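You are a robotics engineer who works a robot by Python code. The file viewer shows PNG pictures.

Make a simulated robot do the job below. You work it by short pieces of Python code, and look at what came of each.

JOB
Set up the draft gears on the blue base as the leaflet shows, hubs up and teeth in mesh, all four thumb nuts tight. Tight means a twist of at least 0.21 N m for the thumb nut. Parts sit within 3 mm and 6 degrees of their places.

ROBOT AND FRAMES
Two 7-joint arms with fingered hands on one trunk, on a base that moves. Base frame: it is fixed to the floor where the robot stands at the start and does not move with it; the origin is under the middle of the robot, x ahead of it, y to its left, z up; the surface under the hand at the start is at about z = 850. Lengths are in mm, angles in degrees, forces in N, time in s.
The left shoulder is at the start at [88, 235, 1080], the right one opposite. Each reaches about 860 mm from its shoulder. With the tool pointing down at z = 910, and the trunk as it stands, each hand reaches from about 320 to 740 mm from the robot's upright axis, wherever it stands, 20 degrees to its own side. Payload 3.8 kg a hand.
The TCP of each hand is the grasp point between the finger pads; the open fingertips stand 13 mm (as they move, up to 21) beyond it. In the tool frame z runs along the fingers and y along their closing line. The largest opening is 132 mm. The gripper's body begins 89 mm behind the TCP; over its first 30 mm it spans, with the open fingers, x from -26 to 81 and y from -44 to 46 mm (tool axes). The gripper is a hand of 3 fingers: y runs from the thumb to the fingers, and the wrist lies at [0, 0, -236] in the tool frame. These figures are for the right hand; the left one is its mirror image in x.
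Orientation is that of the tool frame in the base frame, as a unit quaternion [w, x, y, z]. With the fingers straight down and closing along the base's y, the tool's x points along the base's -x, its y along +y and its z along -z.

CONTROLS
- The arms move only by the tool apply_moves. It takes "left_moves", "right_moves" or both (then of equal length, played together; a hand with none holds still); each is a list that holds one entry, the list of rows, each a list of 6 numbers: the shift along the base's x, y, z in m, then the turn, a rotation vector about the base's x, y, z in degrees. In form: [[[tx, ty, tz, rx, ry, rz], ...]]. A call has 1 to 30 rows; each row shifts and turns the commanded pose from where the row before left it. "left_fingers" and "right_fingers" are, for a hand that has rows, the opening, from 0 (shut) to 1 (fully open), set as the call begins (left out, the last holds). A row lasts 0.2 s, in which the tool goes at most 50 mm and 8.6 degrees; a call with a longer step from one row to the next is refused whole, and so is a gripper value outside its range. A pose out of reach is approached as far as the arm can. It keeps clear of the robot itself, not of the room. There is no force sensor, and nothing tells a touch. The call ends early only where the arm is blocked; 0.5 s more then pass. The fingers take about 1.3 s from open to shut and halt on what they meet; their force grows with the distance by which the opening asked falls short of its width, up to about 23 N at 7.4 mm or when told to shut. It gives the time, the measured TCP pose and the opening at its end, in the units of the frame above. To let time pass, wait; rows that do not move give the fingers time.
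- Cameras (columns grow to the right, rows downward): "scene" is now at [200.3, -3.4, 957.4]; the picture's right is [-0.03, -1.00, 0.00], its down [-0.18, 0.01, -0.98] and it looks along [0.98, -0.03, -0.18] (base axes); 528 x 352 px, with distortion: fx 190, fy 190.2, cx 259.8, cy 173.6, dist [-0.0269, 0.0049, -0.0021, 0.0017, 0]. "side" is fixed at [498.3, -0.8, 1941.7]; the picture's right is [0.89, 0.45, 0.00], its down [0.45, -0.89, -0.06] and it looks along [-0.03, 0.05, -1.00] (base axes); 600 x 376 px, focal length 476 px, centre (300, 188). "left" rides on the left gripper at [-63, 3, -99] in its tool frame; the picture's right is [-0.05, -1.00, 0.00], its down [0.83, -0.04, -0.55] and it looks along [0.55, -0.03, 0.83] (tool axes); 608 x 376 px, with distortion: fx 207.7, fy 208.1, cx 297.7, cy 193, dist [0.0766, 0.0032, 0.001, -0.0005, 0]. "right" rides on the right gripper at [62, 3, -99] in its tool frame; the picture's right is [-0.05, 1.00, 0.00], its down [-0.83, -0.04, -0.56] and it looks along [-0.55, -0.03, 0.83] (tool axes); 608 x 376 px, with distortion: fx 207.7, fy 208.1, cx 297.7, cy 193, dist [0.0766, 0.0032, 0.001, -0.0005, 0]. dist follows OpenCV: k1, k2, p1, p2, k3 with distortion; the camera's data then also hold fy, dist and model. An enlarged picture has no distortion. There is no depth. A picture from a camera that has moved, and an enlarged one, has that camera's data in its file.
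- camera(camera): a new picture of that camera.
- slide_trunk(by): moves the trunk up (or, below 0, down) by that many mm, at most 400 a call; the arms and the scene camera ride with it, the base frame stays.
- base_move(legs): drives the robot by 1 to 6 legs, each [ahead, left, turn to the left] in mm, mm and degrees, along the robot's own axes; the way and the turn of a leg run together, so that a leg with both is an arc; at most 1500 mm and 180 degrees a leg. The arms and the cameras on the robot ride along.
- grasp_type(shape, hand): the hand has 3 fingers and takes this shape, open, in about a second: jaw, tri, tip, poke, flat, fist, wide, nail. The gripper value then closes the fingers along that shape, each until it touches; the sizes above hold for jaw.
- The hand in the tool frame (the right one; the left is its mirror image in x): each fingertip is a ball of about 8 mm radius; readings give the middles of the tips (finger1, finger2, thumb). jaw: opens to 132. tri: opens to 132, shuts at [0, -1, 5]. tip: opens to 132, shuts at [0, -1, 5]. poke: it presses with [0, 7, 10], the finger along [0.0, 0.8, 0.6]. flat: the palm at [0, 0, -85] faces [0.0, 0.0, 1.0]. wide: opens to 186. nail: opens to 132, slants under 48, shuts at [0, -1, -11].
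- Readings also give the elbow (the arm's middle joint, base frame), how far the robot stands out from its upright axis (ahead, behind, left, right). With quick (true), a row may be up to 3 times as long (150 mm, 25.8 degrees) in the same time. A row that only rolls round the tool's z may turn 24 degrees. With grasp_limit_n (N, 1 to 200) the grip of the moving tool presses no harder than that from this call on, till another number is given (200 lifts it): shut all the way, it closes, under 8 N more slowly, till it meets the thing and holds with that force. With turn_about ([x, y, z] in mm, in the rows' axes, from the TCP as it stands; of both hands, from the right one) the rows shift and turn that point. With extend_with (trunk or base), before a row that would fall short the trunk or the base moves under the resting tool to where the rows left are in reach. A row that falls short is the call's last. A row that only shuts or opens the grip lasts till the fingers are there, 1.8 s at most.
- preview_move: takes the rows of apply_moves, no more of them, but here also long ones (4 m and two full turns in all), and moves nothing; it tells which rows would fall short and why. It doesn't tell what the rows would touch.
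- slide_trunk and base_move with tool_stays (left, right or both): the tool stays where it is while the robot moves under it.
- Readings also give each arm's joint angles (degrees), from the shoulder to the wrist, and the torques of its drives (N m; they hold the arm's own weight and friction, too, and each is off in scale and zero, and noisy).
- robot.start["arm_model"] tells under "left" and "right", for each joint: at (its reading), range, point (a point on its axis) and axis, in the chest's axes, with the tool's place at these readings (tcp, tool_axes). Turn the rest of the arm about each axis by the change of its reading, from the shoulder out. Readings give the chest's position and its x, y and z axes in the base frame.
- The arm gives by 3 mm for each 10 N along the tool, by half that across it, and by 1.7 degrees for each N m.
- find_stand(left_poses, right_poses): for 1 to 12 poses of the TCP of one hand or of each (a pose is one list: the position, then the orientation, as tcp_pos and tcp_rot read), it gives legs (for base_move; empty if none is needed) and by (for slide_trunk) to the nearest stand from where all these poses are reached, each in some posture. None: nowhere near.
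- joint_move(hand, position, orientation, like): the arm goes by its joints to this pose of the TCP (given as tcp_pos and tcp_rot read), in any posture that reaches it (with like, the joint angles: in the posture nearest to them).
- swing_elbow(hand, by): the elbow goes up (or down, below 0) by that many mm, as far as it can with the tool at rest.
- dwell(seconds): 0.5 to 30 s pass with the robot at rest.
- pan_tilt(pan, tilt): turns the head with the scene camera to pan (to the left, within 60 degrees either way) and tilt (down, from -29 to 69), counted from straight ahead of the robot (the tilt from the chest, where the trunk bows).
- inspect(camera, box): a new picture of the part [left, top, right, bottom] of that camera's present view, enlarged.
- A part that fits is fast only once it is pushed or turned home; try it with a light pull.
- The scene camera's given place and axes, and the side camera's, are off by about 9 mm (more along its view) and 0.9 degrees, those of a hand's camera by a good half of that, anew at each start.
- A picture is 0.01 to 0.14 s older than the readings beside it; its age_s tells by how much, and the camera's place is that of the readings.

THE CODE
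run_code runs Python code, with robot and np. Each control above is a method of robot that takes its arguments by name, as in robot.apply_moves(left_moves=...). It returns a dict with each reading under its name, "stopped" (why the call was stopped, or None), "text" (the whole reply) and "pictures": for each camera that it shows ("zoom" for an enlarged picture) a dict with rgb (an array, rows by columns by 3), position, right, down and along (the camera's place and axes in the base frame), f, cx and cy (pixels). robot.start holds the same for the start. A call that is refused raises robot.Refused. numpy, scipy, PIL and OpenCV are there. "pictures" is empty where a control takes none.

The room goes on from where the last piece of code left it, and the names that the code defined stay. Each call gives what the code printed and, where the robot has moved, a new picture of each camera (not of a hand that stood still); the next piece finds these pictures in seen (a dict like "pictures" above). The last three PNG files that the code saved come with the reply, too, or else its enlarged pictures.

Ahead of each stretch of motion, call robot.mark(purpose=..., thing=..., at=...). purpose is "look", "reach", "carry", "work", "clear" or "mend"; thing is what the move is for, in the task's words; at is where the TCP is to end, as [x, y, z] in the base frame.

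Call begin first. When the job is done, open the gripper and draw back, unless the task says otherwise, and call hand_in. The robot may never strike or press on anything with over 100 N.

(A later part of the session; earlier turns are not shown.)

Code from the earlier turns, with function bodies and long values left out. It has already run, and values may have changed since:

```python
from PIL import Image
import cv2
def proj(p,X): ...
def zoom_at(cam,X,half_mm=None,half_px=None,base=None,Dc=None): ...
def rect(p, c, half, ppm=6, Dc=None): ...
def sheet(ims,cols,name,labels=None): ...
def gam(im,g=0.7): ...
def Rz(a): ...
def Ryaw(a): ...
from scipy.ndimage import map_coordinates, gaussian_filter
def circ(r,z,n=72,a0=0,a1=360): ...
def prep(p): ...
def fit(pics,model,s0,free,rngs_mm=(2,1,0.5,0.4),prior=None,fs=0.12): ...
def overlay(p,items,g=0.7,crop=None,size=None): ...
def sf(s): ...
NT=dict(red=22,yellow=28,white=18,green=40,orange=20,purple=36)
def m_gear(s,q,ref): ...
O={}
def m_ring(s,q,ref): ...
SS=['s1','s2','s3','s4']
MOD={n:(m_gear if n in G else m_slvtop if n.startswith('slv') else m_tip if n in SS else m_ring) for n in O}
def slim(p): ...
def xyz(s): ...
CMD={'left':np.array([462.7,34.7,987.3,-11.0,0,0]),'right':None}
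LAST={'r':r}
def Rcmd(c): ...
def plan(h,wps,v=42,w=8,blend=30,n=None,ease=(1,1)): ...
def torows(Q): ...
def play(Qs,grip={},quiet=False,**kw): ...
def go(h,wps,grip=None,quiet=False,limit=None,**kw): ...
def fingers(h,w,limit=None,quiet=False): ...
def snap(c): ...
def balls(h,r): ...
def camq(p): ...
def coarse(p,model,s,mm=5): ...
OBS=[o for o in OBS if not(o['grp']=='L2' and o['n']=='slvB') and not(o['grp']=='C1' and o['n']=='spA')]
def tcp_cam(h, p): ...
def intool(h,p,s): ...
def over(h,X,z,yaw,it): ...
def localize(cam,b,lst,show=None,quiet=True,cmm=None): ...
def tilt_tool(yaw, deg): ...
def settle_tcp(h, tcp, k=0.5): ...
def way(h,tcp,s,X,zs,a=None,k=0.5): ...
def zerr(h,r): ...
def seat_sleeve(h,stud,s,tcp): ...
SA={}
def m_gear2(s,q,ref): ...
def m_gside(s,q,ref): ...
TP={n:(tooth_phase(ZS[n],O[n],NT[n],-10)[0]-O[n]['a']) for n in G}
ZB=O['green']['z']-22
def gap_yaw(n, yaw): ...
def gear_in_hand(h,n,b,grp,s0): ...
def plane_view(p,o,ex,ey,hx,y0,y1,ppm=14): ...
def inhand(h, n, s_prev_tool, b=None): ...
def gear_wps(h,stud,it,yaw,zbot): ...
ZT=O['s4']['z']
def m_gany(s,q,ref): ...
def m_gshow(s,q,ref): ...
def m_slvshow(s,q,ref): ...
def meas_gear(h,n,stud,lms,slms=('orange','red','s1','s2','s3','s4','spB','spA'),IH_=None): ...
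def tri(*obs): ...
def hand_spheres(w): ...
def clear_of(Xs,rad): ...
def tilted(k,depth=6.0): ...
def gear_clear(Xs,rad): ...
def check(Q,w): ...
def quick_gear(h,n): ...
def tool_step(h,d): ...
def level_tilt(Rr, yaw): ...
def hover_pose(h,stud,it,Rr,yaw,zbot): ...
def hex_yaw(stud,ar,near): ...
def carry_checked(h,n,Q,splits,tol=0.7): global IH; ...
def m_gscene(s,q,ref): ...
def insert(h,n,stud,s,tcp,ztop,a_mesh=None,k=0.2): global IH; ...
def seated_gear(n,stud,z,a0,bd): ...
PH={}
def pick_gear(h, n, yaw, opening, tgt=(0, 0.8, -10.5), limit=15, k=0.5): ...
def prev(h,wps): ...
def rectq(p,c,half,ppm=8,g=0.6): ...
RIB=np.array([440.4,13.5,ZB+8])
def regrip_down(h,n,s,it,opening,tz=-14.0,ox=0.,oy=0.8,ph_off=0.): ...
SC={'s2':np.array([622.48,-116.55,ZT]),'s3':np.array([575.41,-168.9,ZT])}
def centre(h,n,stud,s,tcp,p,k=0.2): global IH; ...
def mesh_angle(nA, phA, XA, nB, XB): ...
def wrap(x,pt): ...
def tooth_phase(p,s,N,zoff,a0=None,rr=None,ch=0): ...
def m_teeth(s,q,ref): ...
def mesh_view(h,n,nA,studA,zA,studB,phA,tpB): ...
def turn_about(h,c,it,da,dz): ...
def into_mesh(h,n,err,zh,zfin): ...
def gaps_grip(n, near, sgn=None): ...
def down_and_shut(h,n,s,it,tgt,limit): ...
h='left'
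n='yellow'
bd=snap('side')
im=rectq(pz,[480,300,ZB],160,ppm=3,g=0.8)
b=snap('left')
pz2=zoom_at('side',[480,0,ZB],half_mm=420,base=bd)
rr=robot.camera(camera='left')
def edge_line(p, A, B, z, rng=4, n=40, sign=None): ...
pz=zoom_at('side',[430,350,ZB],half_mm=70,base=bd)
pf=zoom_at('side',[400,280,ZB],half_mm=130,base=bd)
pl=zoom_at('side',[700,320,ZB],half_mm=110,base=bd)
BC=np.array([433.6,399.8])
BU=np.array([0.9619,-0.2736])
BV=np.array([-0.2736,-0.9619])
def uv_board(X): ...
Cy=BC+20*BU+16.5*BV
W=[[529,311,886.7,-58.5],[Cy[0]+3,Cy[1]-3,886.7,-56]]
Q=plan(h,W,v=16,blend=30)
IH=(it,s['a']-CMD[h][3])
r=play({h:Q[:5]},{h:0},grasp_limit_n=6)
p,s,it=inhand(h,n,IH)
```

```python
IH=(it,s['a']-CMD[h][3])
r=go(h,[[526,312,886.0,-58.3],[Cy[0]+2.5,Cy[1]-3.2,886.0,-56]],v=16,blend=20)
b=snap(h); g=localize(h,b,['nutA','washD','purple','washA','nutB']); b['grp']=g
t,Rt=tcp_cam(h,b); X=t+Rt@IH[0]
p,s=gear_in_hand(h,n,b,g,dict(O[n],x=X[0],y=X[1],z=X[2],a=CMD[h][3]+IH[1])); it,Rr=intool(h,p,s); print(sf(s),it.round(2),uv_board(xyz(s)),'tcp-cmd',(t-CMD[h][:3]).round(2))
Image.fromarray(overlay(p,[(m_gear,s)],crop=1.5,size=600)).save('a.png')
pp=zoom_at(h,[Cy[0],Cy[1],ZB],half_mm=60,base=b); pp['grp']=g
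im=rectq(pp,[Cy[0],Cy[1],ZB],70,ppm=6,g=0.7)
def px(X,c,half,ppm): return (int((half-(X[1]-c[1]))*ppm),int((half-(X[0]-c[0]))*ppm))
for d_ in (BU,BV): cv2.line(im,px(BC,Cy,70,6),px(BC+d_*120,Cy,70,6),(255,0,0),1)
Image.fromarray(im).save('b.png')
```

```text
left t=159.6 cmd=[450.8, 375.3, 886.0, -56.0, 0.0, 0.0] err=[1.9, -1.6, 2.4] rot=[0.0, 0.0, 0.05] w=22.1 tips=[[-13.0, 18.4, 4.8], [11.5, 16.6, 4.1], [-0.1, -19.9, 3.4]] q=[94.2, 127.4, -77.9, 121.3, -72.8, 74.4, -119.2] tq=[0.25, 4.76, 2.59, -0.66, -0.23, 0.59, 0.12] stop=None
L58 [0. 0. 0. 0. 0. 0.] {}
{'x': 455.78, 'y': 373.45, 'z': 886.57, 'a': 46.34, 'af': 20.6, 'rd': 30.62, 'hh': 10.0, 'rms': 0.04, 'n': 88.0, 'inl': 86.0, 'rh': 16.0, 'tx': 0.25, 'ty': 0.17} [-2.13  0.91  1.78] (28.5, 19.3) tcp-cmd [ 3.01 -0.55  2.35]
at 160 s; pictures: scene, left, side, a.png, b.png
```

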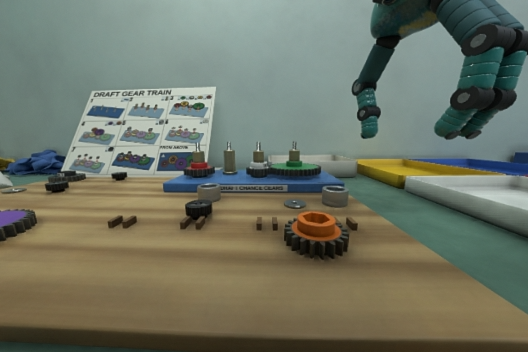

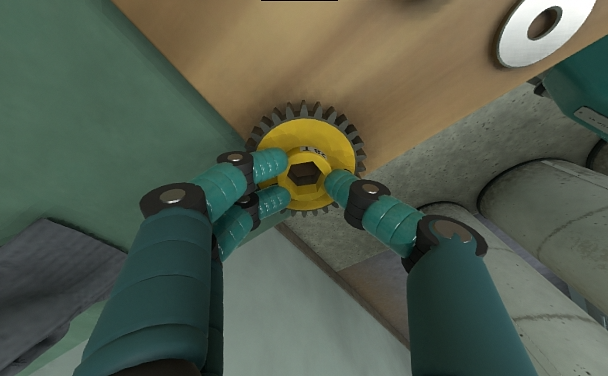

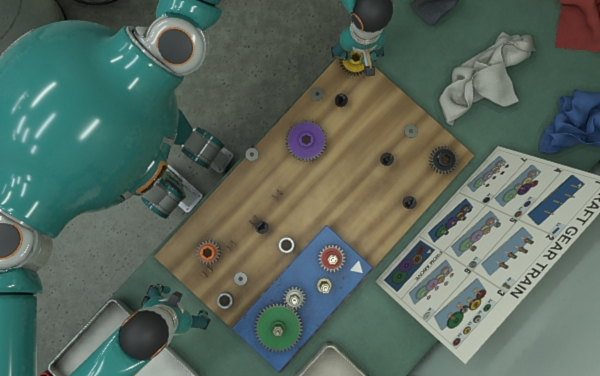

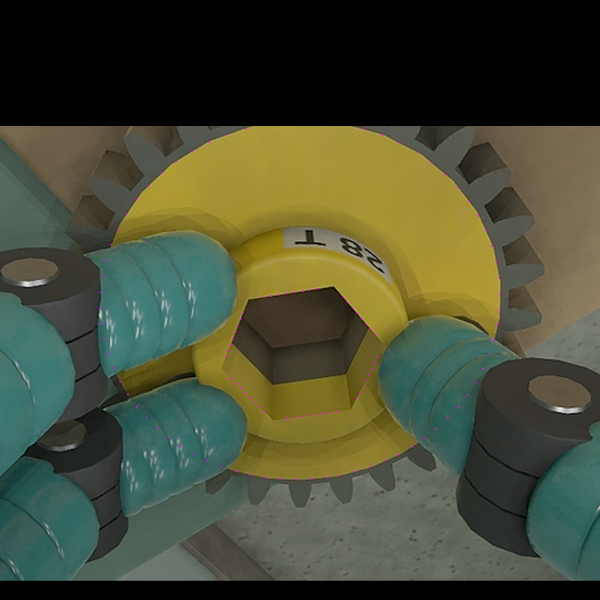

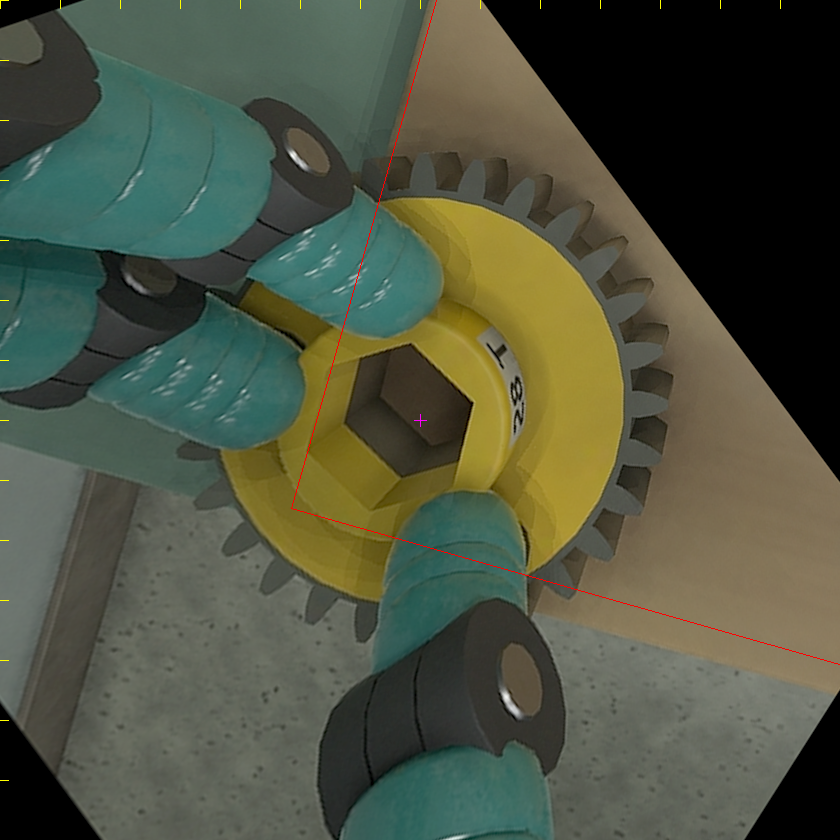

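```python
bd0=bd; bd=snap('side')
def side_pos(n_,base,cmm=7,s0=None):
    s0=s0 or O[n_]; model=MOD[n_]
    p_=zoom_at('side',xyz(s0),half_mm=(s0['rd']+16 if 'rd' in s0 else 32),base=base); p_['grp']='side'
    s_=coarse(p_,model,s0,cmm); s_=fit([p_],model,s_,['x','y'],(1,0.6,0.4)); return p_,s_
res_={}; ims=[]
for n_ in ['purple','orange','washA','washB','washC','washD','spA','spB','nutA','nutB','nutC','nutD']:
    if n_ not in MOD: MOD[n_]=m_ring
    p_,s_=side_pos(n_,bd); res_[n_]=s_; ims.append(overlay(p_,[(MOD[n_],s_)],crop=1.4,size=200))
    print(n_,xyz(O[n_])[:2].round(1),(xyz(s_)-xyz(O[n_]))[:2].round(2),round(s_['rms'],2),s_['inl'],s_['n'])
for n_,st in (('red','s1'),('white','s3'),('green','s4')):
    s0=dict(O[n_],x=O[st]['x'],y=O[st]['y'],z=910.2); mdl=lambda s,q,ref:circ(s['rd'],-10,90)
    p_=zoom_at('side',xyz(s0),half_mm=s0['rd']+16,base=bd); p_['grp']='side'; s_=fit([p_],mdl,coarse(p_,mdl,s0,7),['x','y'],(1,0.6,0.4)); res_[st]=s_; ims.append(overlay(p_,[(mdl,s_)],crop=1.4,size=200))
    print(st,xyz(s0)[:2].round(1),(xyz(s_)-xyz(s0))[:2].round(2),round(s_['rms'],2),s_['inl'],s_['n'])
sheet(ims,5,'a.png')
Image.fromarray(np.hstack([cv2.resize(bd0['rgb'][20:376,130:500],None,fx=1.6,fy=1.6),cv2.resize(np.abs(bd['rgb'].astype(int)-bd0['rgb']).clip(0,85).astype(np.uint8)[20:376,130:500]*3,None,fx=1.6,fy=1.6)])).save('b.png')
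```

```text
purple [443.9 153. ] [-3.65  2.41] 0.1 112 120
orange [ 360.  -170.1] [-0.81  1.62] 0.1 119 120
washA [648.4 279.6] [-4.71  4.04] 0.13 74 100
washB [348.   69.3] [-3.55  2.42] 0.05 96 100
washC [ 450.6 -191.4] [-0.62  2.5 ] 0.03 100 100
washD [418.8 261.5] [-4.6   2.13] 0.11 65 100
spA [509.  -77.3] [-1.69  3.02] 0.09 100 100
spB [ 441.7 -246.8] [-0.19  2.29] 0.11 95 100
nutA [474.7 269.9] [-4.84  2.56] 0.14 85 100
nutB [626.6 195.5] [-4.24  4.09] 0.14 75 99
nutC [714.4 129.8] [-3.53  4.9 ] 0.17 68 99
nutD [442.5 -66.8] [-1.63  2.5 ] 0.18 75 100
s1 [609.2 -55.3] [-0.6   1.07] 0.1 90 90
s3 [ 575.7 -168.7] [-0.66  0.95] 0.08 90 90
s4 [ 573.2 -241.3] [-0.46  1.51] 0.15 89 90
at 160 s; pictures: a.png, b.png
```

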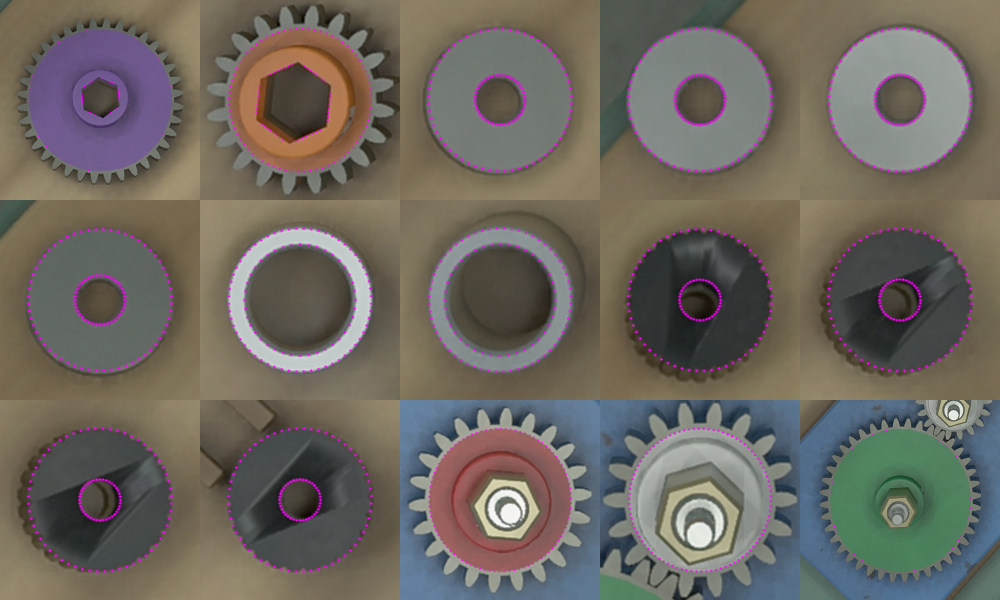

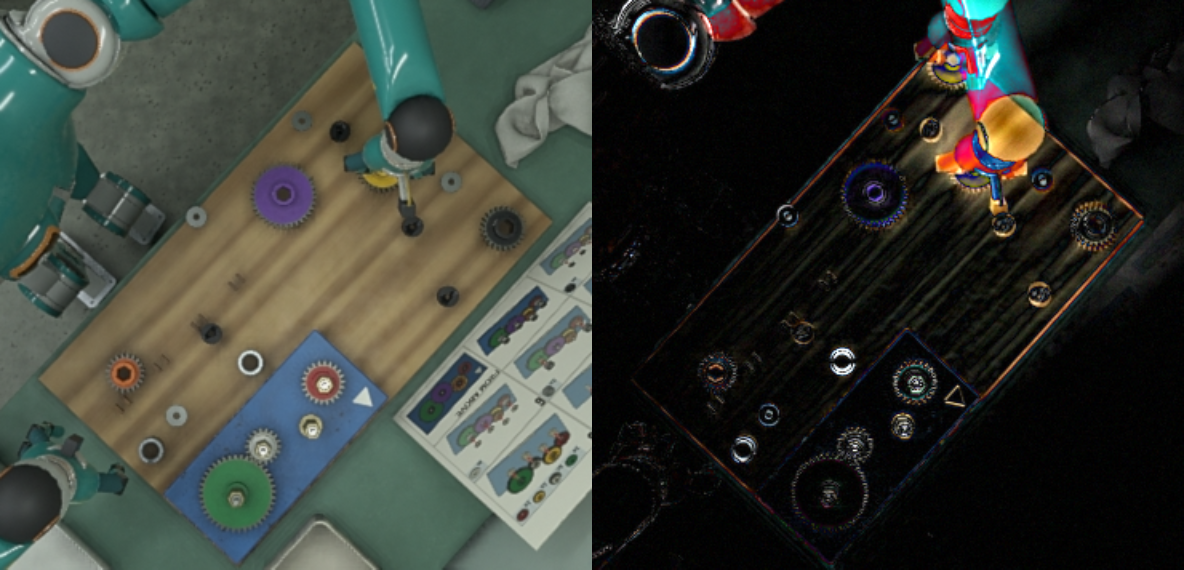

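```python
def shift_at(X,half):
    ims_=[]
    for b_ in (bd0,bd):
        p_=dict(b_,cam='side',grp='side'); ims_.append(cv2.cvtColor(rect(p_,X,half,2),cv2.COLOR_RGB2GRAY).astype(np.float32))
    M=np.eye(2,3,dtype=np.float32)
    sh,_=cv2.phaseCorrelate(ims_[0],ims_[1]); M[:,2]=sh
    cc,M=cv2.findTransformECC(ims_[0],ims_[1],M,cv2.MOTION_TRANSLATION,(3,100,1e-6),None,3)
    return round(-M[1,2]/2,2),round(-M[0,2]/2,2),round(cc,3)
for nm_,X,hf in (('tri',[672,-50,883],18),('red',[609,-55,900],32),('s2',[622,-116,930],22),('white',[575,-168,900],26),('green',[573,-241,900],50),('spA',[509,-77,886],22),('spB',[442,-247,886],22),('nutC',[714,130,881],22),('black',[741,252,880],36),('ribs',[440,13,870],22),('purple',[444,153,880],50)):
    print(nm_,shift_at(X,hf))
pz=zoom_at('side',[590,-165,880],half_mm=200,base=bd); pz['grp']='side'
Image.fromarray(rectq(pz,[590,-165,870],180,ppm=2.6,g=0.8)).save('a.png')
bs=snap('scene'); ps=zoom_at('scene',[560,-150,880],half_px=110,base=bs); Image.fromarray(gam(ps['rgb'],0.7)).resize((900,900),Image.LANCZOS).save('b.png')
```

```text
tri (np.float32(-1.05), np.float32(1.72), 0.991)
red (np.float32(-1.04), np.float32(1.62), 0.977)
s2 (np.float32(-0.79), np.float32(1.54), 0.978)
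white (np.float32(-0.64), np.float32(1.41), 0.978)
green (np.float32(-0.43), np.float32(1.37), 0.965)
spA (np.float32(-1.62), np.float32(2.96), 0.99)
spB (np.float32(-0.11), np.float32(2.34), 0.939)
nutC (np.float32(-3.61), np.float32(5.09), 0.984)
black (np.float32(-4.24), np.float32(4.88), 0.962)
ribs (np.float32(-2.2), np.float32(2.23), 0.857)
purple (np.float32(-3.7), np.float32(2.42), 0.939)
at 160 s; pictures: a.png, b.png
```

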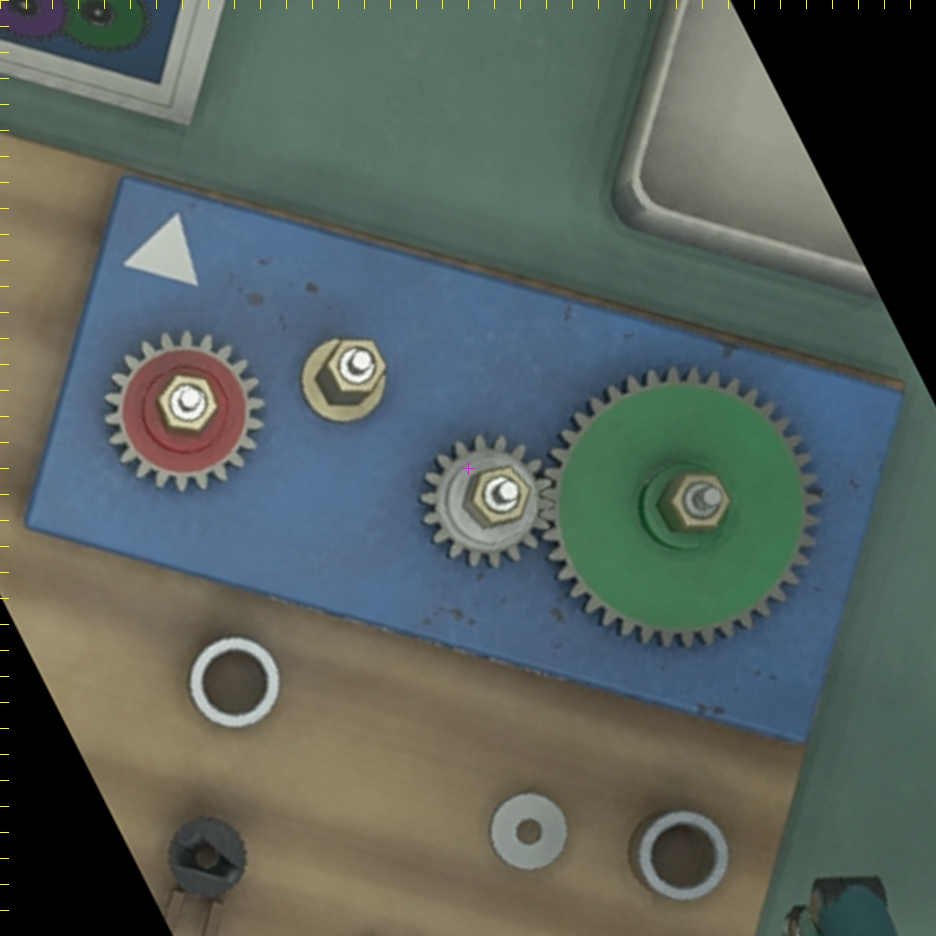

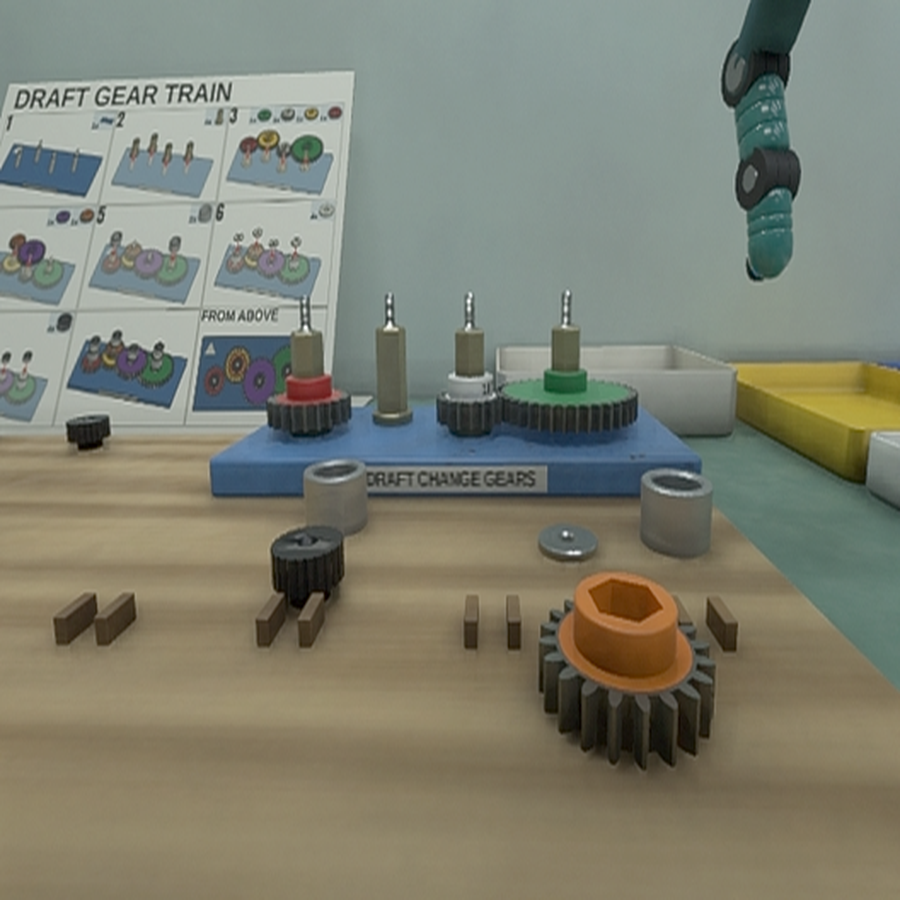

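```python
def rigid(P,Dd):
    P=np.array(P,float); Dd=np.array(Dd,float); c=P.mean(0); r_=P-c; t=Dd.mean(0); th=np.sum(r_[:,0]*(Dd-t)[:,1]-r_[:,1]*(Dd-t)[:,0])/np.sum(r_**2)
    f=lambda X: np.array(X[:2])+t+th*np.array([-(X[1]-c[1]),X[0]-c[0]]); return f,np.degrees(th),np.abs([f(a)-a-b for a,b in zip(P,Dd)]).max()
lst=['purple','orange','washA','washC','washD','spA','spB','nutA','nutB','nutC','nutD']
fB,thB,eB=rigid([xyz(O[k])[:2] for k in lst],[(xyz(res_[k])-xyz(O[k]))[:2] for k in lst]); print(thB,eB)
fS,thS,eS=rigid([[672,-50],[609,-55],[622,-116],[575,-168],[573,-241]],[[-1.05,1.72],[-1.04,1.62],[-0.79,1.54],[-0.64,1.41],[-0.43,1.37]]); print(thS,eS)
OBS.clear()
for k in lst+['black']:
    O[k]['x'],O[k]['y']=fB(xyz(O[k]))
    if 'a' in O[k]: O[k]['a']+=thB
O['washB']['x'],O['washB']['y']=res_['washB']['x'],res_['washB']['y']
for k in SS:
    O[k]['x'],O[k]['y']=fS(xyz(O[k])); SC[k][:2]=fS(SC[k]); SA[k]+=thS
for k in PH: PH[k]+=thS
BC=fB(BC); BU=Rz(thB)[:2,:2]@BU; BV=Rz(thB)[:2,:2]@BV; RIB=fB(np.array(RIB,float)); print(BC,RIB)
b=snap(h); g=localize(h,b,['nutA','washD','purple'],quiet=False); b['grp']=g
p,s=gear_in_hand(h,n,b,g,s); it,Rr=intool(h,p,s); t,Rt=tcp_cam(h,b); print(sf(s),it.round(2),uv_board(xyz(s)),'tcp-cmd',(t-CMD[h][:3]).round(2))
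Cy=BC+20*BU+16.5*BV
def corner_view(b,g,name):
    pp=zoom_at(h,[Cy[0],Cy[1],ZB],half_mm=70,base=b); pp['grp']=g; im=rectq(pp,[Cy[0],Cy[1],ZB],70,ppm=5,g=0.7)
    for d_ in (BU,BV): cv2.line(im,px(BC,Cy,70,5),px(BC+d_*120,Cy,70,5),(255,0,0),1)
    Image.fromarray(im).save(name)
corner_view(b,g,'a.png')
```

```text
0.5113155081845404 0.17686695295367372
0.18894373524022479 0.09195722833715347
[427.69479808 402.09650492] [437.94219303  15.85718907]
left washD [-0.4 -0.5  0. ] 0.11
L59 [ 0.15  0.27 -0.24  0.02 -0.02 -0.01] {'washD': 0.01}
{'x': 455.95, 'y': 373.78, 'z': 886.37, 'a': 46.32, 'af': 20.6, 'rd': 30.62, 'hh': 10.0, 'rms': 0.04, 'n': 92.0, 'inl': 90.0, 'rh': 16.0, 'tx': 0.23, 'ty': 0.19} [-2.11  0.91  1.75] (34.7, 19.8) tcp-cmd [ 3.19 -0.24  2.11]
at 160 s; pictures: a.png
```

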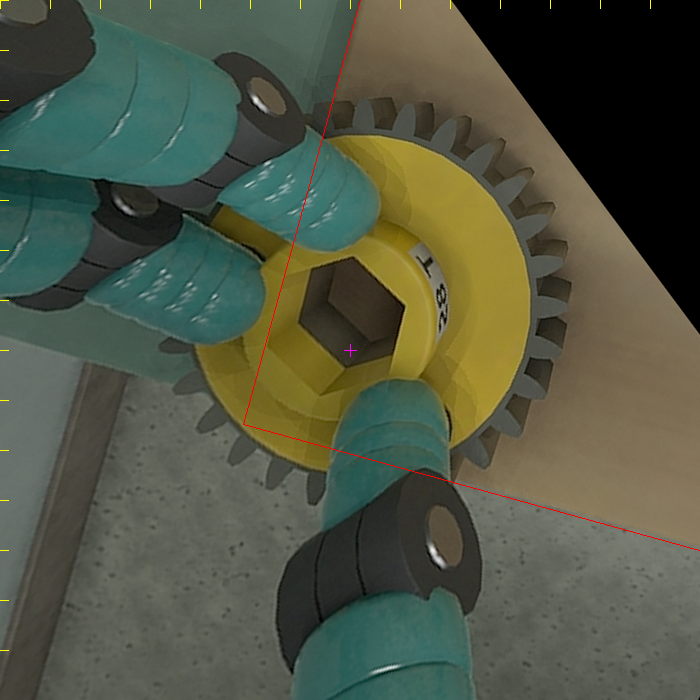

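```python
IH=(it,s['a']-CMD[h][3])
tg=over(h,Cy,888.0,-56,it); print(tg)
robot.mark(purpose='mend',thing='yellow gear (slide it to the board corner for a deep grip)',at=[float(v) for v in tg[:3]])
r=go(h,[[CMD[h][0],CMD[h][1],887.6,-56],tg],v=6,blend=1,grip=0,limit=3.5)
b=snap(h); g=localize(h,b,['washD']); b['grp']=g
t,Rt=tcp_cam(h,b); X=t+Rt@IH[0]
p,s=gear_in_hand(h,n,b,g,dict(O[n],x=X[0],y=X[1],z=X[2],a=CMD[h][3]+IH[1])); it,Rr=intool(h,p,s); print(sf(s),it.round(2),uv_board(xyz(s)),'tcp-cmd',(t-CMD[h][:3]).round(2))
corner_view(b,g,'a.png')
```

```text
[np.float64(440.57853943527283), np.float64(381.7238999302577), np.float64(888.3), -56]
left t=160.7 cmd=[440.6, 381.7, 888.3, -56.0, 0.0, 0.0] err=[0.6, 0.9, 1.7] rot=[-0.1, 0.05, 0.05] w=22.1 tips=[[-11.9, 18.4, 5.8], [11.5, 16.8, 4.6], [-0.3, -21.5, 3.1]] q=[93.9, 130.0, -78.4, 122.5, -72.3, 74.0, -120.8] tq=[1.6, 4.24, 5.03, -1.26, 0.19, 0.06, 0.1] stop=None
L60 [0. 0. 0. 0. 0. 0.] {}
{'x': 443.02, 'y': 382.61, 'z': 885.52, 'a': 46.67, 'af': 20.6, 'rd': 30.62, 'hh': 10.0, 'rms': 0.03, 'n': 96.0, 'inl': 96.0, 'rh': 16.0, 'tx': 0.19, 'ty': 0.21} [-1.8   0.62  3.33] (19.9, 14.7) tcp-cmd [0.92 2.03 0.55]
at 161 s; pictures: scene, left, side, a.png
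```

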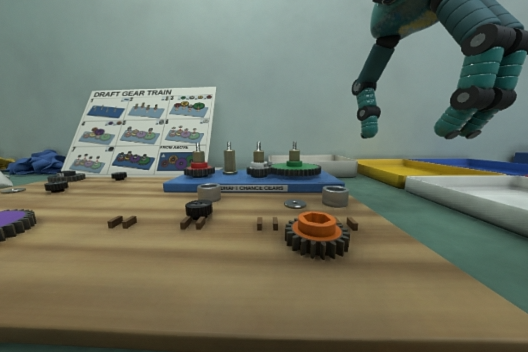

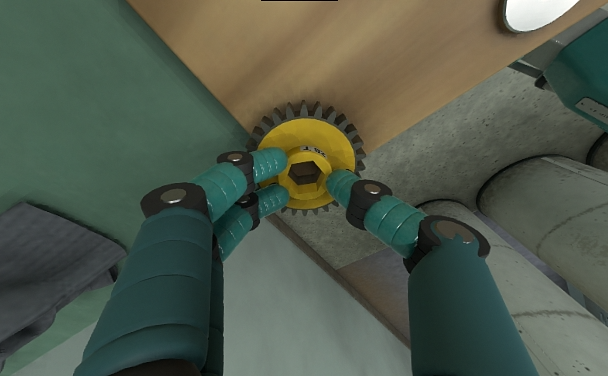

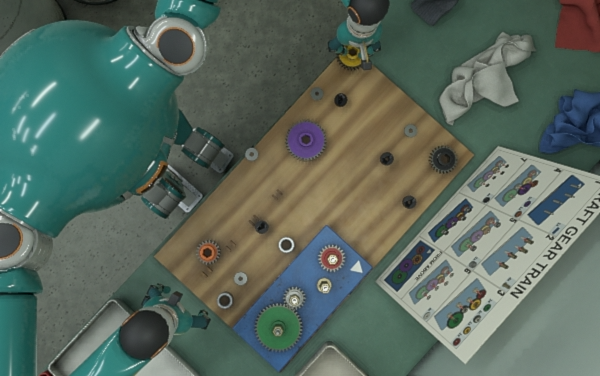

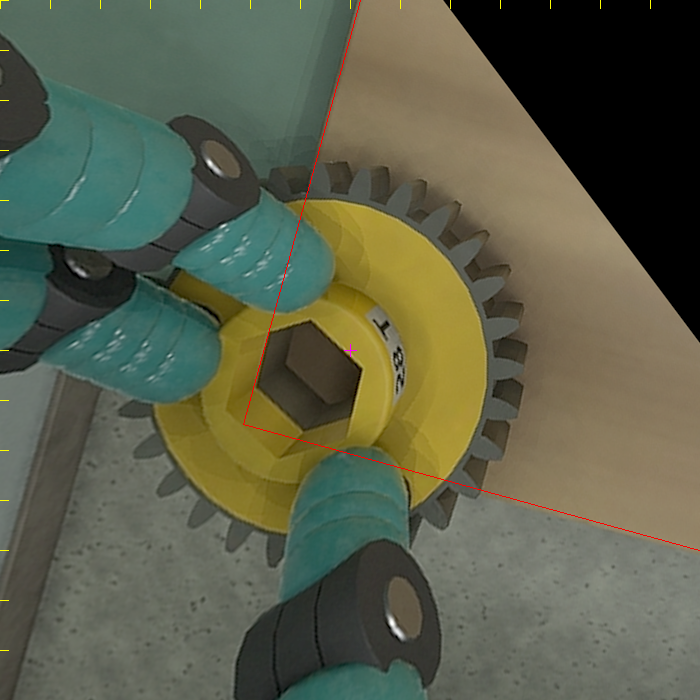

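```python
O[n].update(x=s['x'],y=s['y'],a=s['a'],z=886.2); y=gap_yaw(n,-57); print(y)
c=CMD[h].copy(); X=c[:3]+Rcmd(c)@it; tg=list(X-Ryaw(y)@[0,0.8,0]); tg[2]=c[2]+6
robot.mark(purpose='mend',thing='yellow gear (deep grip on its overhanging rim)',at=[float(tg[0]),float(tg[1]),872.0])
r=go(h,[[c[0],c[1],c[2]+6,c[3]],tg+[y]],grip=92,limit=200,v=8,w=3,blend=1,n=3)
b=snap(h); p,s=gear_in_hand(h,n,b,None,dict(O[n])); it,Rr=intool(h,p,s); print(sf(s),it.round(2),uv_board(xyz(s)),np.round(tooth_phase(p,s,28,-10),2),wrap(s['a']+TP[n],360/28))
corner_view(b,None,'a.png')
```

```text
-58.07358502568138
left t=161.8 cmd=[441.4, 380.2, 894.3, -58.1, 0.0, 0.0] err=[0.2, -1.5, 2.0] rot=[0.1, -0.06, 0.18] w=71.1 tips=[[-12.3, 43.4, 5.2], [12.6, 42.0, 6.0], [-0.6, -45.8, 3.7]] q=[94.3, 130.0, -77.4, 122.3, -71.8, 75.2, -122.4] tq=[1.89, 4.23, 4.45, -1.44, 0.06, -0.14, 0.11] stop=None
{'x': 443.41, 'y': 381.64, 'z': 885.67, 'a': 46.69, 'af': 20.6, 'rd': 30.62, 'hh': 10.0, 'rms': 0.03, 'n': 120.0, 'inl': 120.0, 'rh': 16.0, 'tx': 0.23, 'ty': 0.15} [0.07 0.97 9.41] (20.6, 15.6) [-4.11e+00  2.00e-02  2.80e+01] -0.19974783738385504
at 162 s; pictures: scene, left, side, a.png
```

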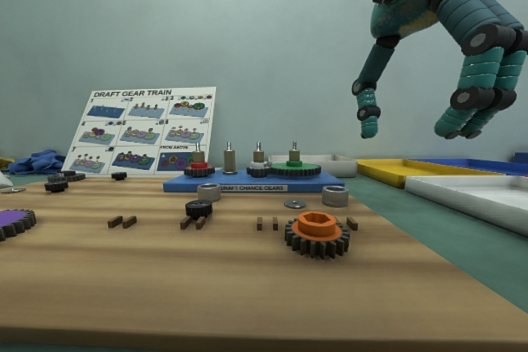

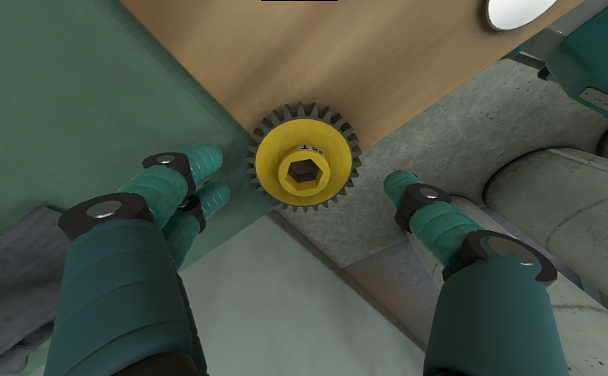

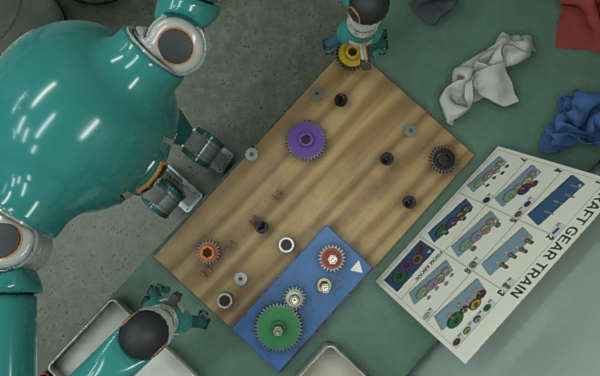

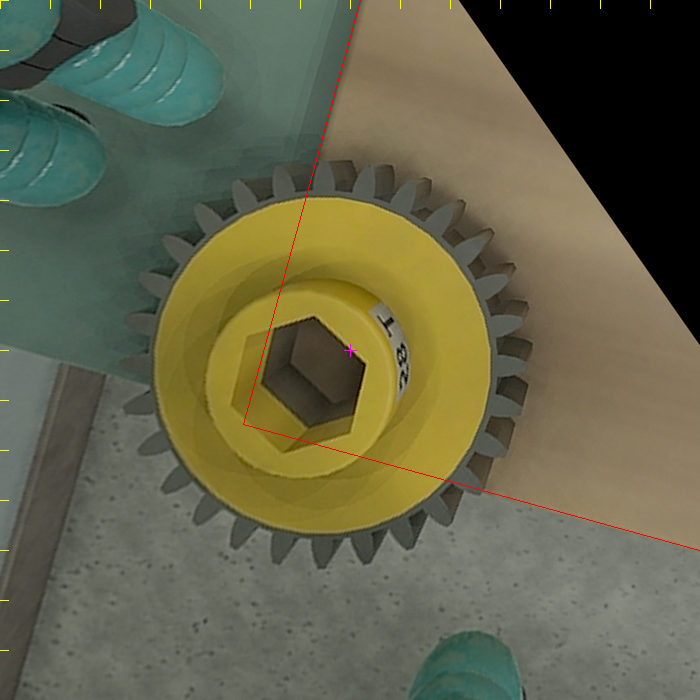

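```python
r=go(h,[tool_step(h,[0,0.2,it[2]+14.2])],v=10)
b=snap(h); p,s=gear_in_hand(h,n,b,None,s); it,Rr=intool(h,p,s); print('down',it.round(2),uv_board(xyz(s)))
d=it-np.array([0,0.8,-14.2])
if abs(d[0])>1.2 or abs(d[1])>1.6 or d[2]>0.9: r=go(h,[tool_step(h,d)],n=1)
r=fingers(h,0,limit=200)
b=snap(h); p,s=gear_in_hand(h,n,b,None,s); it,Rr=intool(h,p,s); print('shut',sf(s),it.round(2))
def teeth_fit(p,s,n,ph0=None):
    N=NT[n]; best=None
    for k in (range(6) if ph0 is None else [0]):
        t_=dict(s,a=0,N=N,ph=(k*60/N if ph0 is None else ph0),t=3.4,zt=-10,c=0,w=181)
        t_=fit([p],m_teeth,t_,['ph'],(0.8,0.5,0.3))
        if best is None or t_['inl']>best['inl']: best=t_
    return best
tf=teeth_fit(p,s,n); print(tf['ph'],tf['inl'],tf['n'],'TP now',wrap(tf['ph']-s['a']-TP[n],360/28))
Image.fromarray(overlay(p,[(m_gear,s),(m_teeth,tf)],crop=1.5,size=700)).save('a.png')
```

```text
left t=163.4 cmd=[441.6, 380.3, 870.7, -58.1, 0.0, 0.0] err=[-0.4, -0.4, 1.2] rot=[0.06, 0.1, 0.18] w=91.1 tips=[[-12.3, 52.9, 5.1], [11.6, 54.3, 4.8], [-0.1, -55.2, 4.1]] q=[92.3, 128.9, -80.0, 123.0, -73.9, 70.9, -121.8] tq=[1.51, 3.38, 4.4, -0.85, 0.01, -0.23, 0.14] stop=None
down [ -0.17   0.84 -14.5 ] (20.4, 14.9)
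left t=165.3 cmd=[441.6, 380.3, 870.7, -58.1, 0.0, 0.0] err=[-0.2, -0.6, 1.1] rot=[0.1, -0.06, 0.18] w=65.0 tips=[[-11.4, 39.9, 5.9], [12.0, 40.0, 5.0], [0.0, -42.9, 4.5]] q=[92.3, 128.9, -80.0, 123.0, -73.9, 70.8, -121.8] tq=[1.74, 4.07, 4.63, -0.32, 0.08, 0.0, 0.16] stop=None
shut {'x': 442.55, 'y': 381.91, 'z': 886.99, 'a': 47.91, 'af': 20.6, 'rd': 30.62, 'hh': 10.0, 'rms': 0.03, 'n': 120.0, 'inl': 120.0, 'rh': 16.0, 'tx': 0.19, 'ty': 0.17} [  0.22  -0.14 -14.54]
0.914998827807995 168 172 TP now -0.10991738846131582
at 165 s; pictures: scene, left, side, a.png
```

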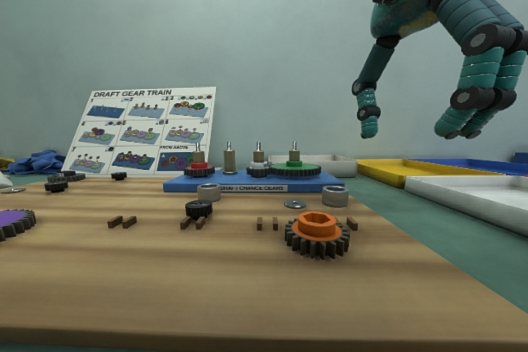

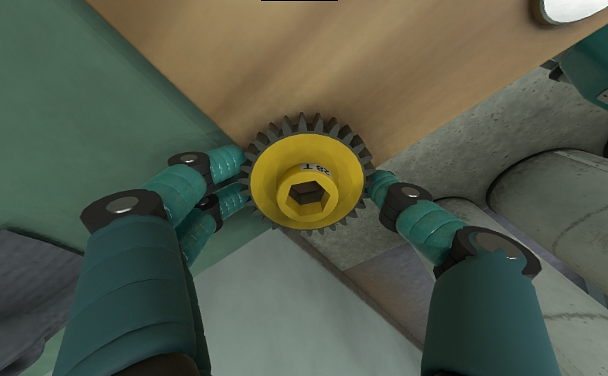

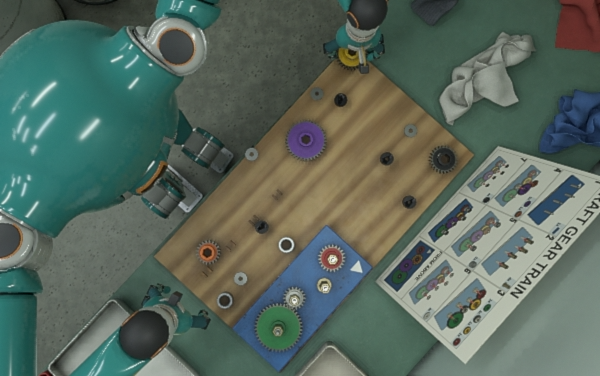

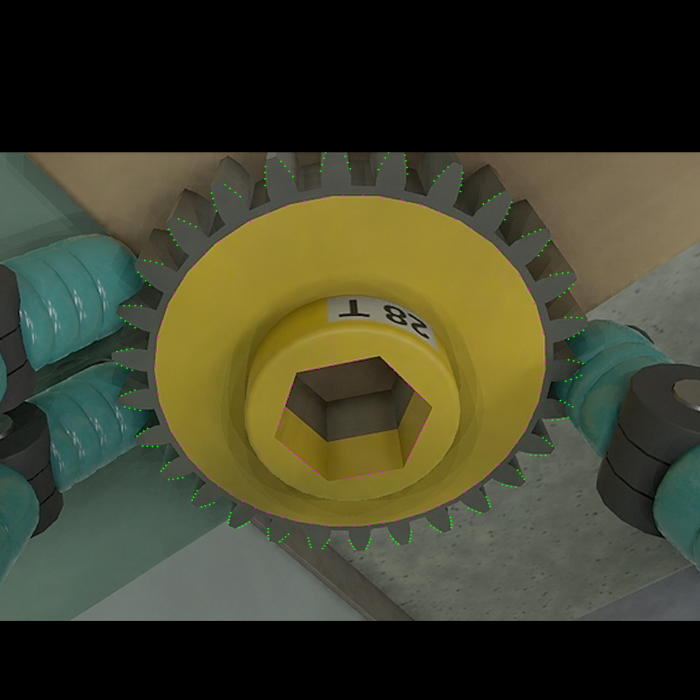

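```python
IH=(it,s['a']-CMD[h][3]); TP[n]+=wrap(tf['ph']-s['a']-TP[n],360/28); st='s2'
yw=hex_yaw(st,IH[1],-78); H=hover_pose(h,st,it,Rr,yw,ZT-17+3.5); print(np.round(H,2))
c=CMD[h].copy()
W=[[c[0]+1,c[1]-1,c[2]+14,c[3]],[475,335,915,-60],[590,0,978,yw]+H[4:],[H[0],H[1],974,yw]+H[4:],H]
Q=plan(h,W,v=40,blend=14); print(len(Q)); print(Q.round(0)[:,:4].tolist())
print(robot.preview_move(left_moves=[torows(Q)])['text'].split('\n')[0])
print('mesh turn',wrap(mesh_angle('red',PH['red'],xyz(O['s1']),n,xyz(O[st]))-(SA[st]+TP[n]),360/28))
```

```text
[ 6.2170e+02 -1.1556e+02  9.4330e+02 -7.7740e+01 -2.8000e-01 -1.0000e-01]
18
[[442.0, 380.0, 871.0, -58.0], [444.0, 378.0, 882.0, -58.0], [461.0, 354.0, 902.0, -59.0], [478.0, 325.0, 917.0, -61.0], [491.0, 290.0, 924.0, -62.0], [503.0, 254.0, 930.0, -64.0], [515.0, 219.0, 937.0, -66.0], [527.0, 184.0, 943.0, -68.0], [539.0, 149.0, 950.0, -70.0], [551.0, 113.0, 957.0, -72.0], [563.0, 78.0, 963.0, -74.0], [575.0, 43.0, 970.0, -75.0], [587.0, 7.0, 976.0, -77.0], [598.0, -29.0, 977.0, -78.0], [608.0, -65.0, 976.0, -78.0], [618.0, -102.0, 974.0, -78.0], [622.0, -116.0, 953.0, -78.0], [622.0, -116.0, 943.0, -78.0]]
every row is in reach
mesh turn 3.9043007322889327
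at 165 s; pictures: scene, side
```

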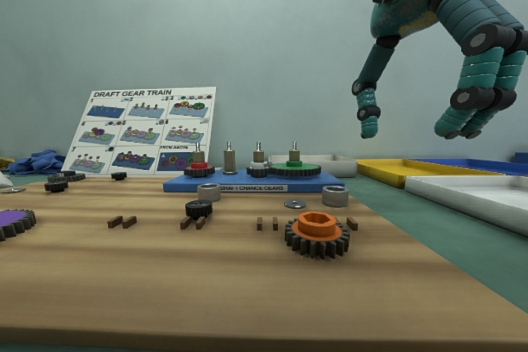

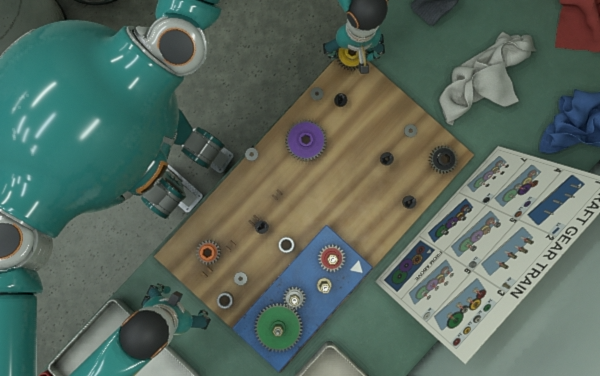

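```python
def chain(h,parts):
    c0=CMD[h].copy(); Qs=[c0[None]]
    for wps,kw in parts:
        Q_=plan(h,wps,**kw); Qs.append(Q_[1:]); CMD[h]=Q_[-1].copy()
    CMD[h]=c0; return np.vstack(Qs)
Q=chain(h,[(W[:3]+[[H[0],H[1],967,yw]+H[4:]],dict(v=40,blend=14)),([H],dict(v=12,ease=(1,1)))]); print(Q.round(0)[-7:,:4].tolist())
robot.mark(purpose='carry',thing='yellow gear',at=[float(H[0]),float(H[1]),896.0])
r=carry_checked(h,n,Q,[3])
s,tcp,p,ps=meas_gear(h,n,st,['s1','s3','s4','spA','nutC','nutB','washC','spB'],slms=('orange','s1','s3','s4','spB','spA'))
```

```text
[[611.0, -76.0, 971.0, -78.0], [619.0, -106.0, 968.0, -78.0], [622.0, -116.0, 967.0, -78.0], [622.0, -116.0, 964.0, -78.0], [622.0, -116.0, 954.0, -78.0], [622.0, -116.0, 946.0, -78.0], [622.0, -116.0, 943.0, -78.0]]
[479. 323. 917. -61.  -0.  -0.] w 64.1 [  0.67   0.13 -14.36] 106.8 120
[ 622. -116.  943.  -78.   -0.   -0.] w 64.5 [  0.72   0.39 -14.25] 106.7 120
L61 [-0.85 -0.49  0.5  -0.13 -0.06 -0.  ] {'s1': 0.16, 's3': 0.14, 'nutB': 0.08, 'washC': 0.11}
C62 [ 0.46 -0.04  0.01  0.04  0.02 -0.08] {'orange': 0.03, 'spB': 0.03, 'spA': 0.01}
{'x': 623.21, 'y': -114.89, 'z': 959.18, 'a': 28.88, 'af': 20.6, 'rd': 30.62, 'hh': 10.0, 'rms': 0.03, 'n': 120.0, 'inl': 120.0, 'rh': 16.0, 'tx': 0.31, 'ty': 0.32}
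bottom-sleevetop [1.49 0.14 5.16] hex diff 0.64 in tool [  0.73   0.4  -14.24] tcp-cmd [ 1.3  -0.25  1.65]
at 170 s; pictures: scene, left, side, a.png, b.png
```

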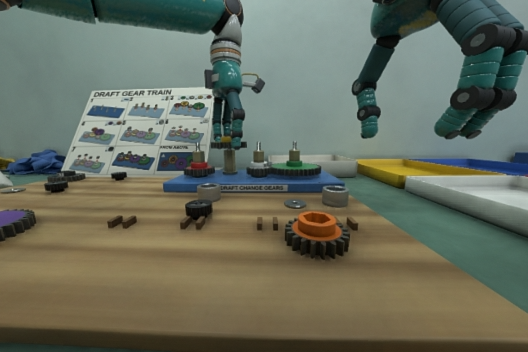

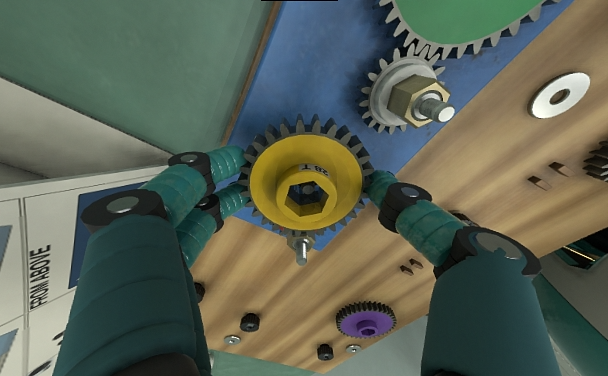

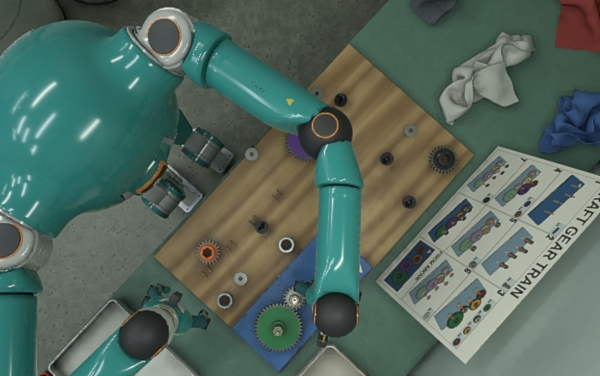

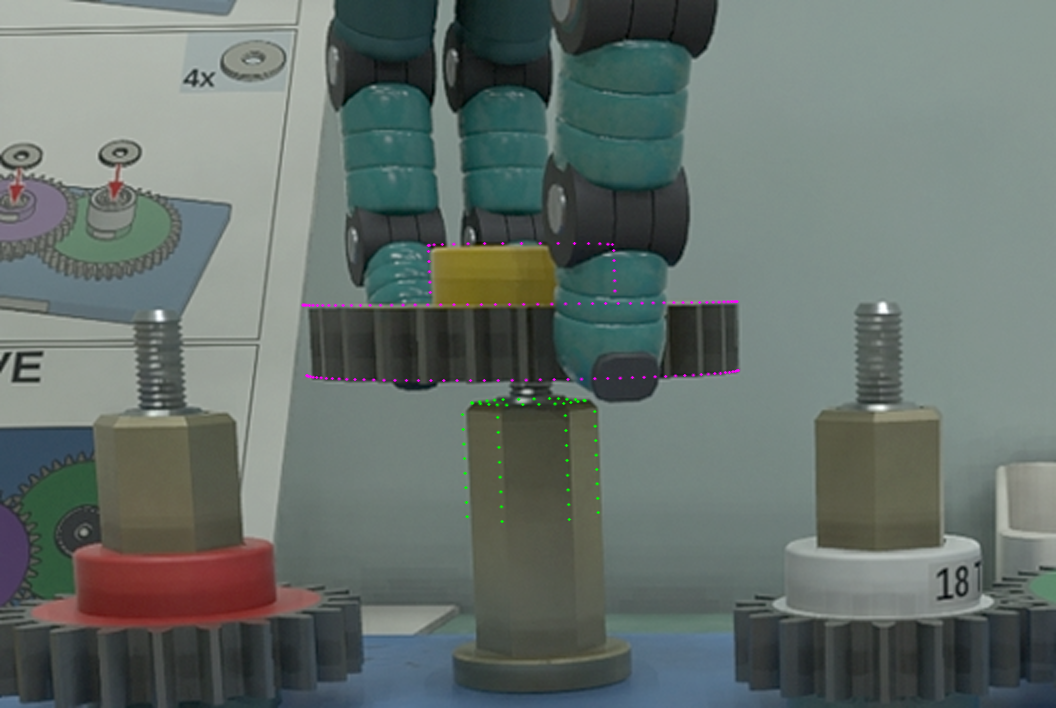

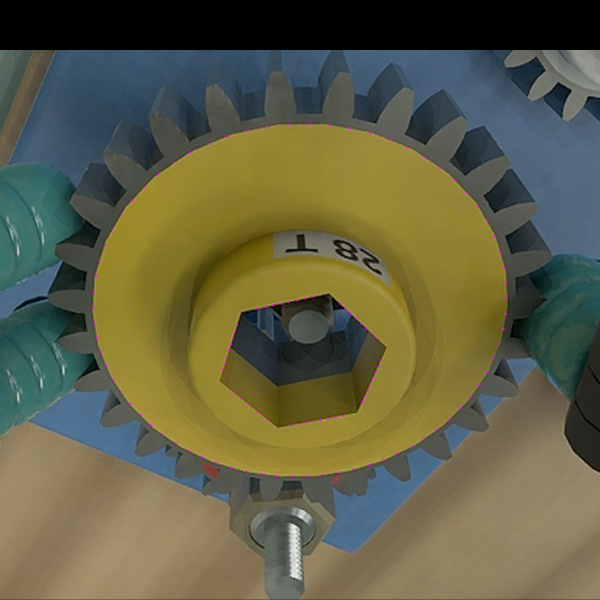

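```python
def tip_in_bore(p,st):
    t_=fit([p],lambda s,q,ref:circ(3.0,0,30),dict(O[st]),['x','y'],(1.2,0.6,0.3)); return t_
t_=tip_in_bore(p,st); print('tip',(xyz(t_)-xyz(O[st])).round(2),t_['inl'],t_['rms'])
r=centre(h,n,st,s,tcp,p)
s,tcp,p,ps=meas_gear(h,n,st,['s1','s3','s4','spA','nutC','nutB','washC','spB'],slms=('orange','s1','s3','s4','spB','spA'))
t_=tip_in_bore(p,st); print('tip',(xyz(t_)-xyz(O[st])).round(2),t_['inl'],t_['rms'], 'SC',(SC[st]-xyz(O[st])).round(2))
```

```text
tip [0.15 0.04 0.  ] 29 0.02356321905459546
left t=170.9 cmd=[620.5, -115.9, 940.2, -78.4, -0.6, -0.4] err=[0.3, 0.3, 0.6] rot=[0.27, 0.39, 0.31] w=64.5 tips=[[-11.4, 39.9, 5.9], [12.1, 38.9, 4.3], [-0.2, -41.4, 3.1]] q=[120.7, 36.6, -70.0, 65.2, -85.6, 98.7, -101.4] tq=[18.75, 3.62, 5.67, 0.4, 0.07, -0.17, 0.16] stop=None
L63 [-0.64  0.06 -0.09 -0.15 -0.03 -0.09] {'s1': 0.16, 's3': 0.14, 'nutB': 0.08, 'washC': 0.08}
C64 [ 0.45 -0.02  0.02  0.04  0.01 -0.08] {'orange': 0.04, 'spB': 0.03, 'spA': 0.01}
{'x': 622.03, 'y': -114.55, 'z': 956.07, 'a': 28.49, 'af': 20.6, 'rd': 30.62, 'hh': 10.0, 'rms': 0.03, 'n': 120.0, 'inl': 120.0, 'rh': 16.0, 'tx': 0.3, 'ty': 0.32}
bottom-sleevetop [0.31 0.47 2.05] hex diff 0.24 in tool [  0.73   0.41 -14.25] tcp-cmd [1.35 0.38 1.59]
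tip [0.15 0.09 0.  ] 28 0.035542052338106506 SC [ 0.07 -0.07  0.01]
at 171 s; pictures: scene, left, side, a.png, b.png
```

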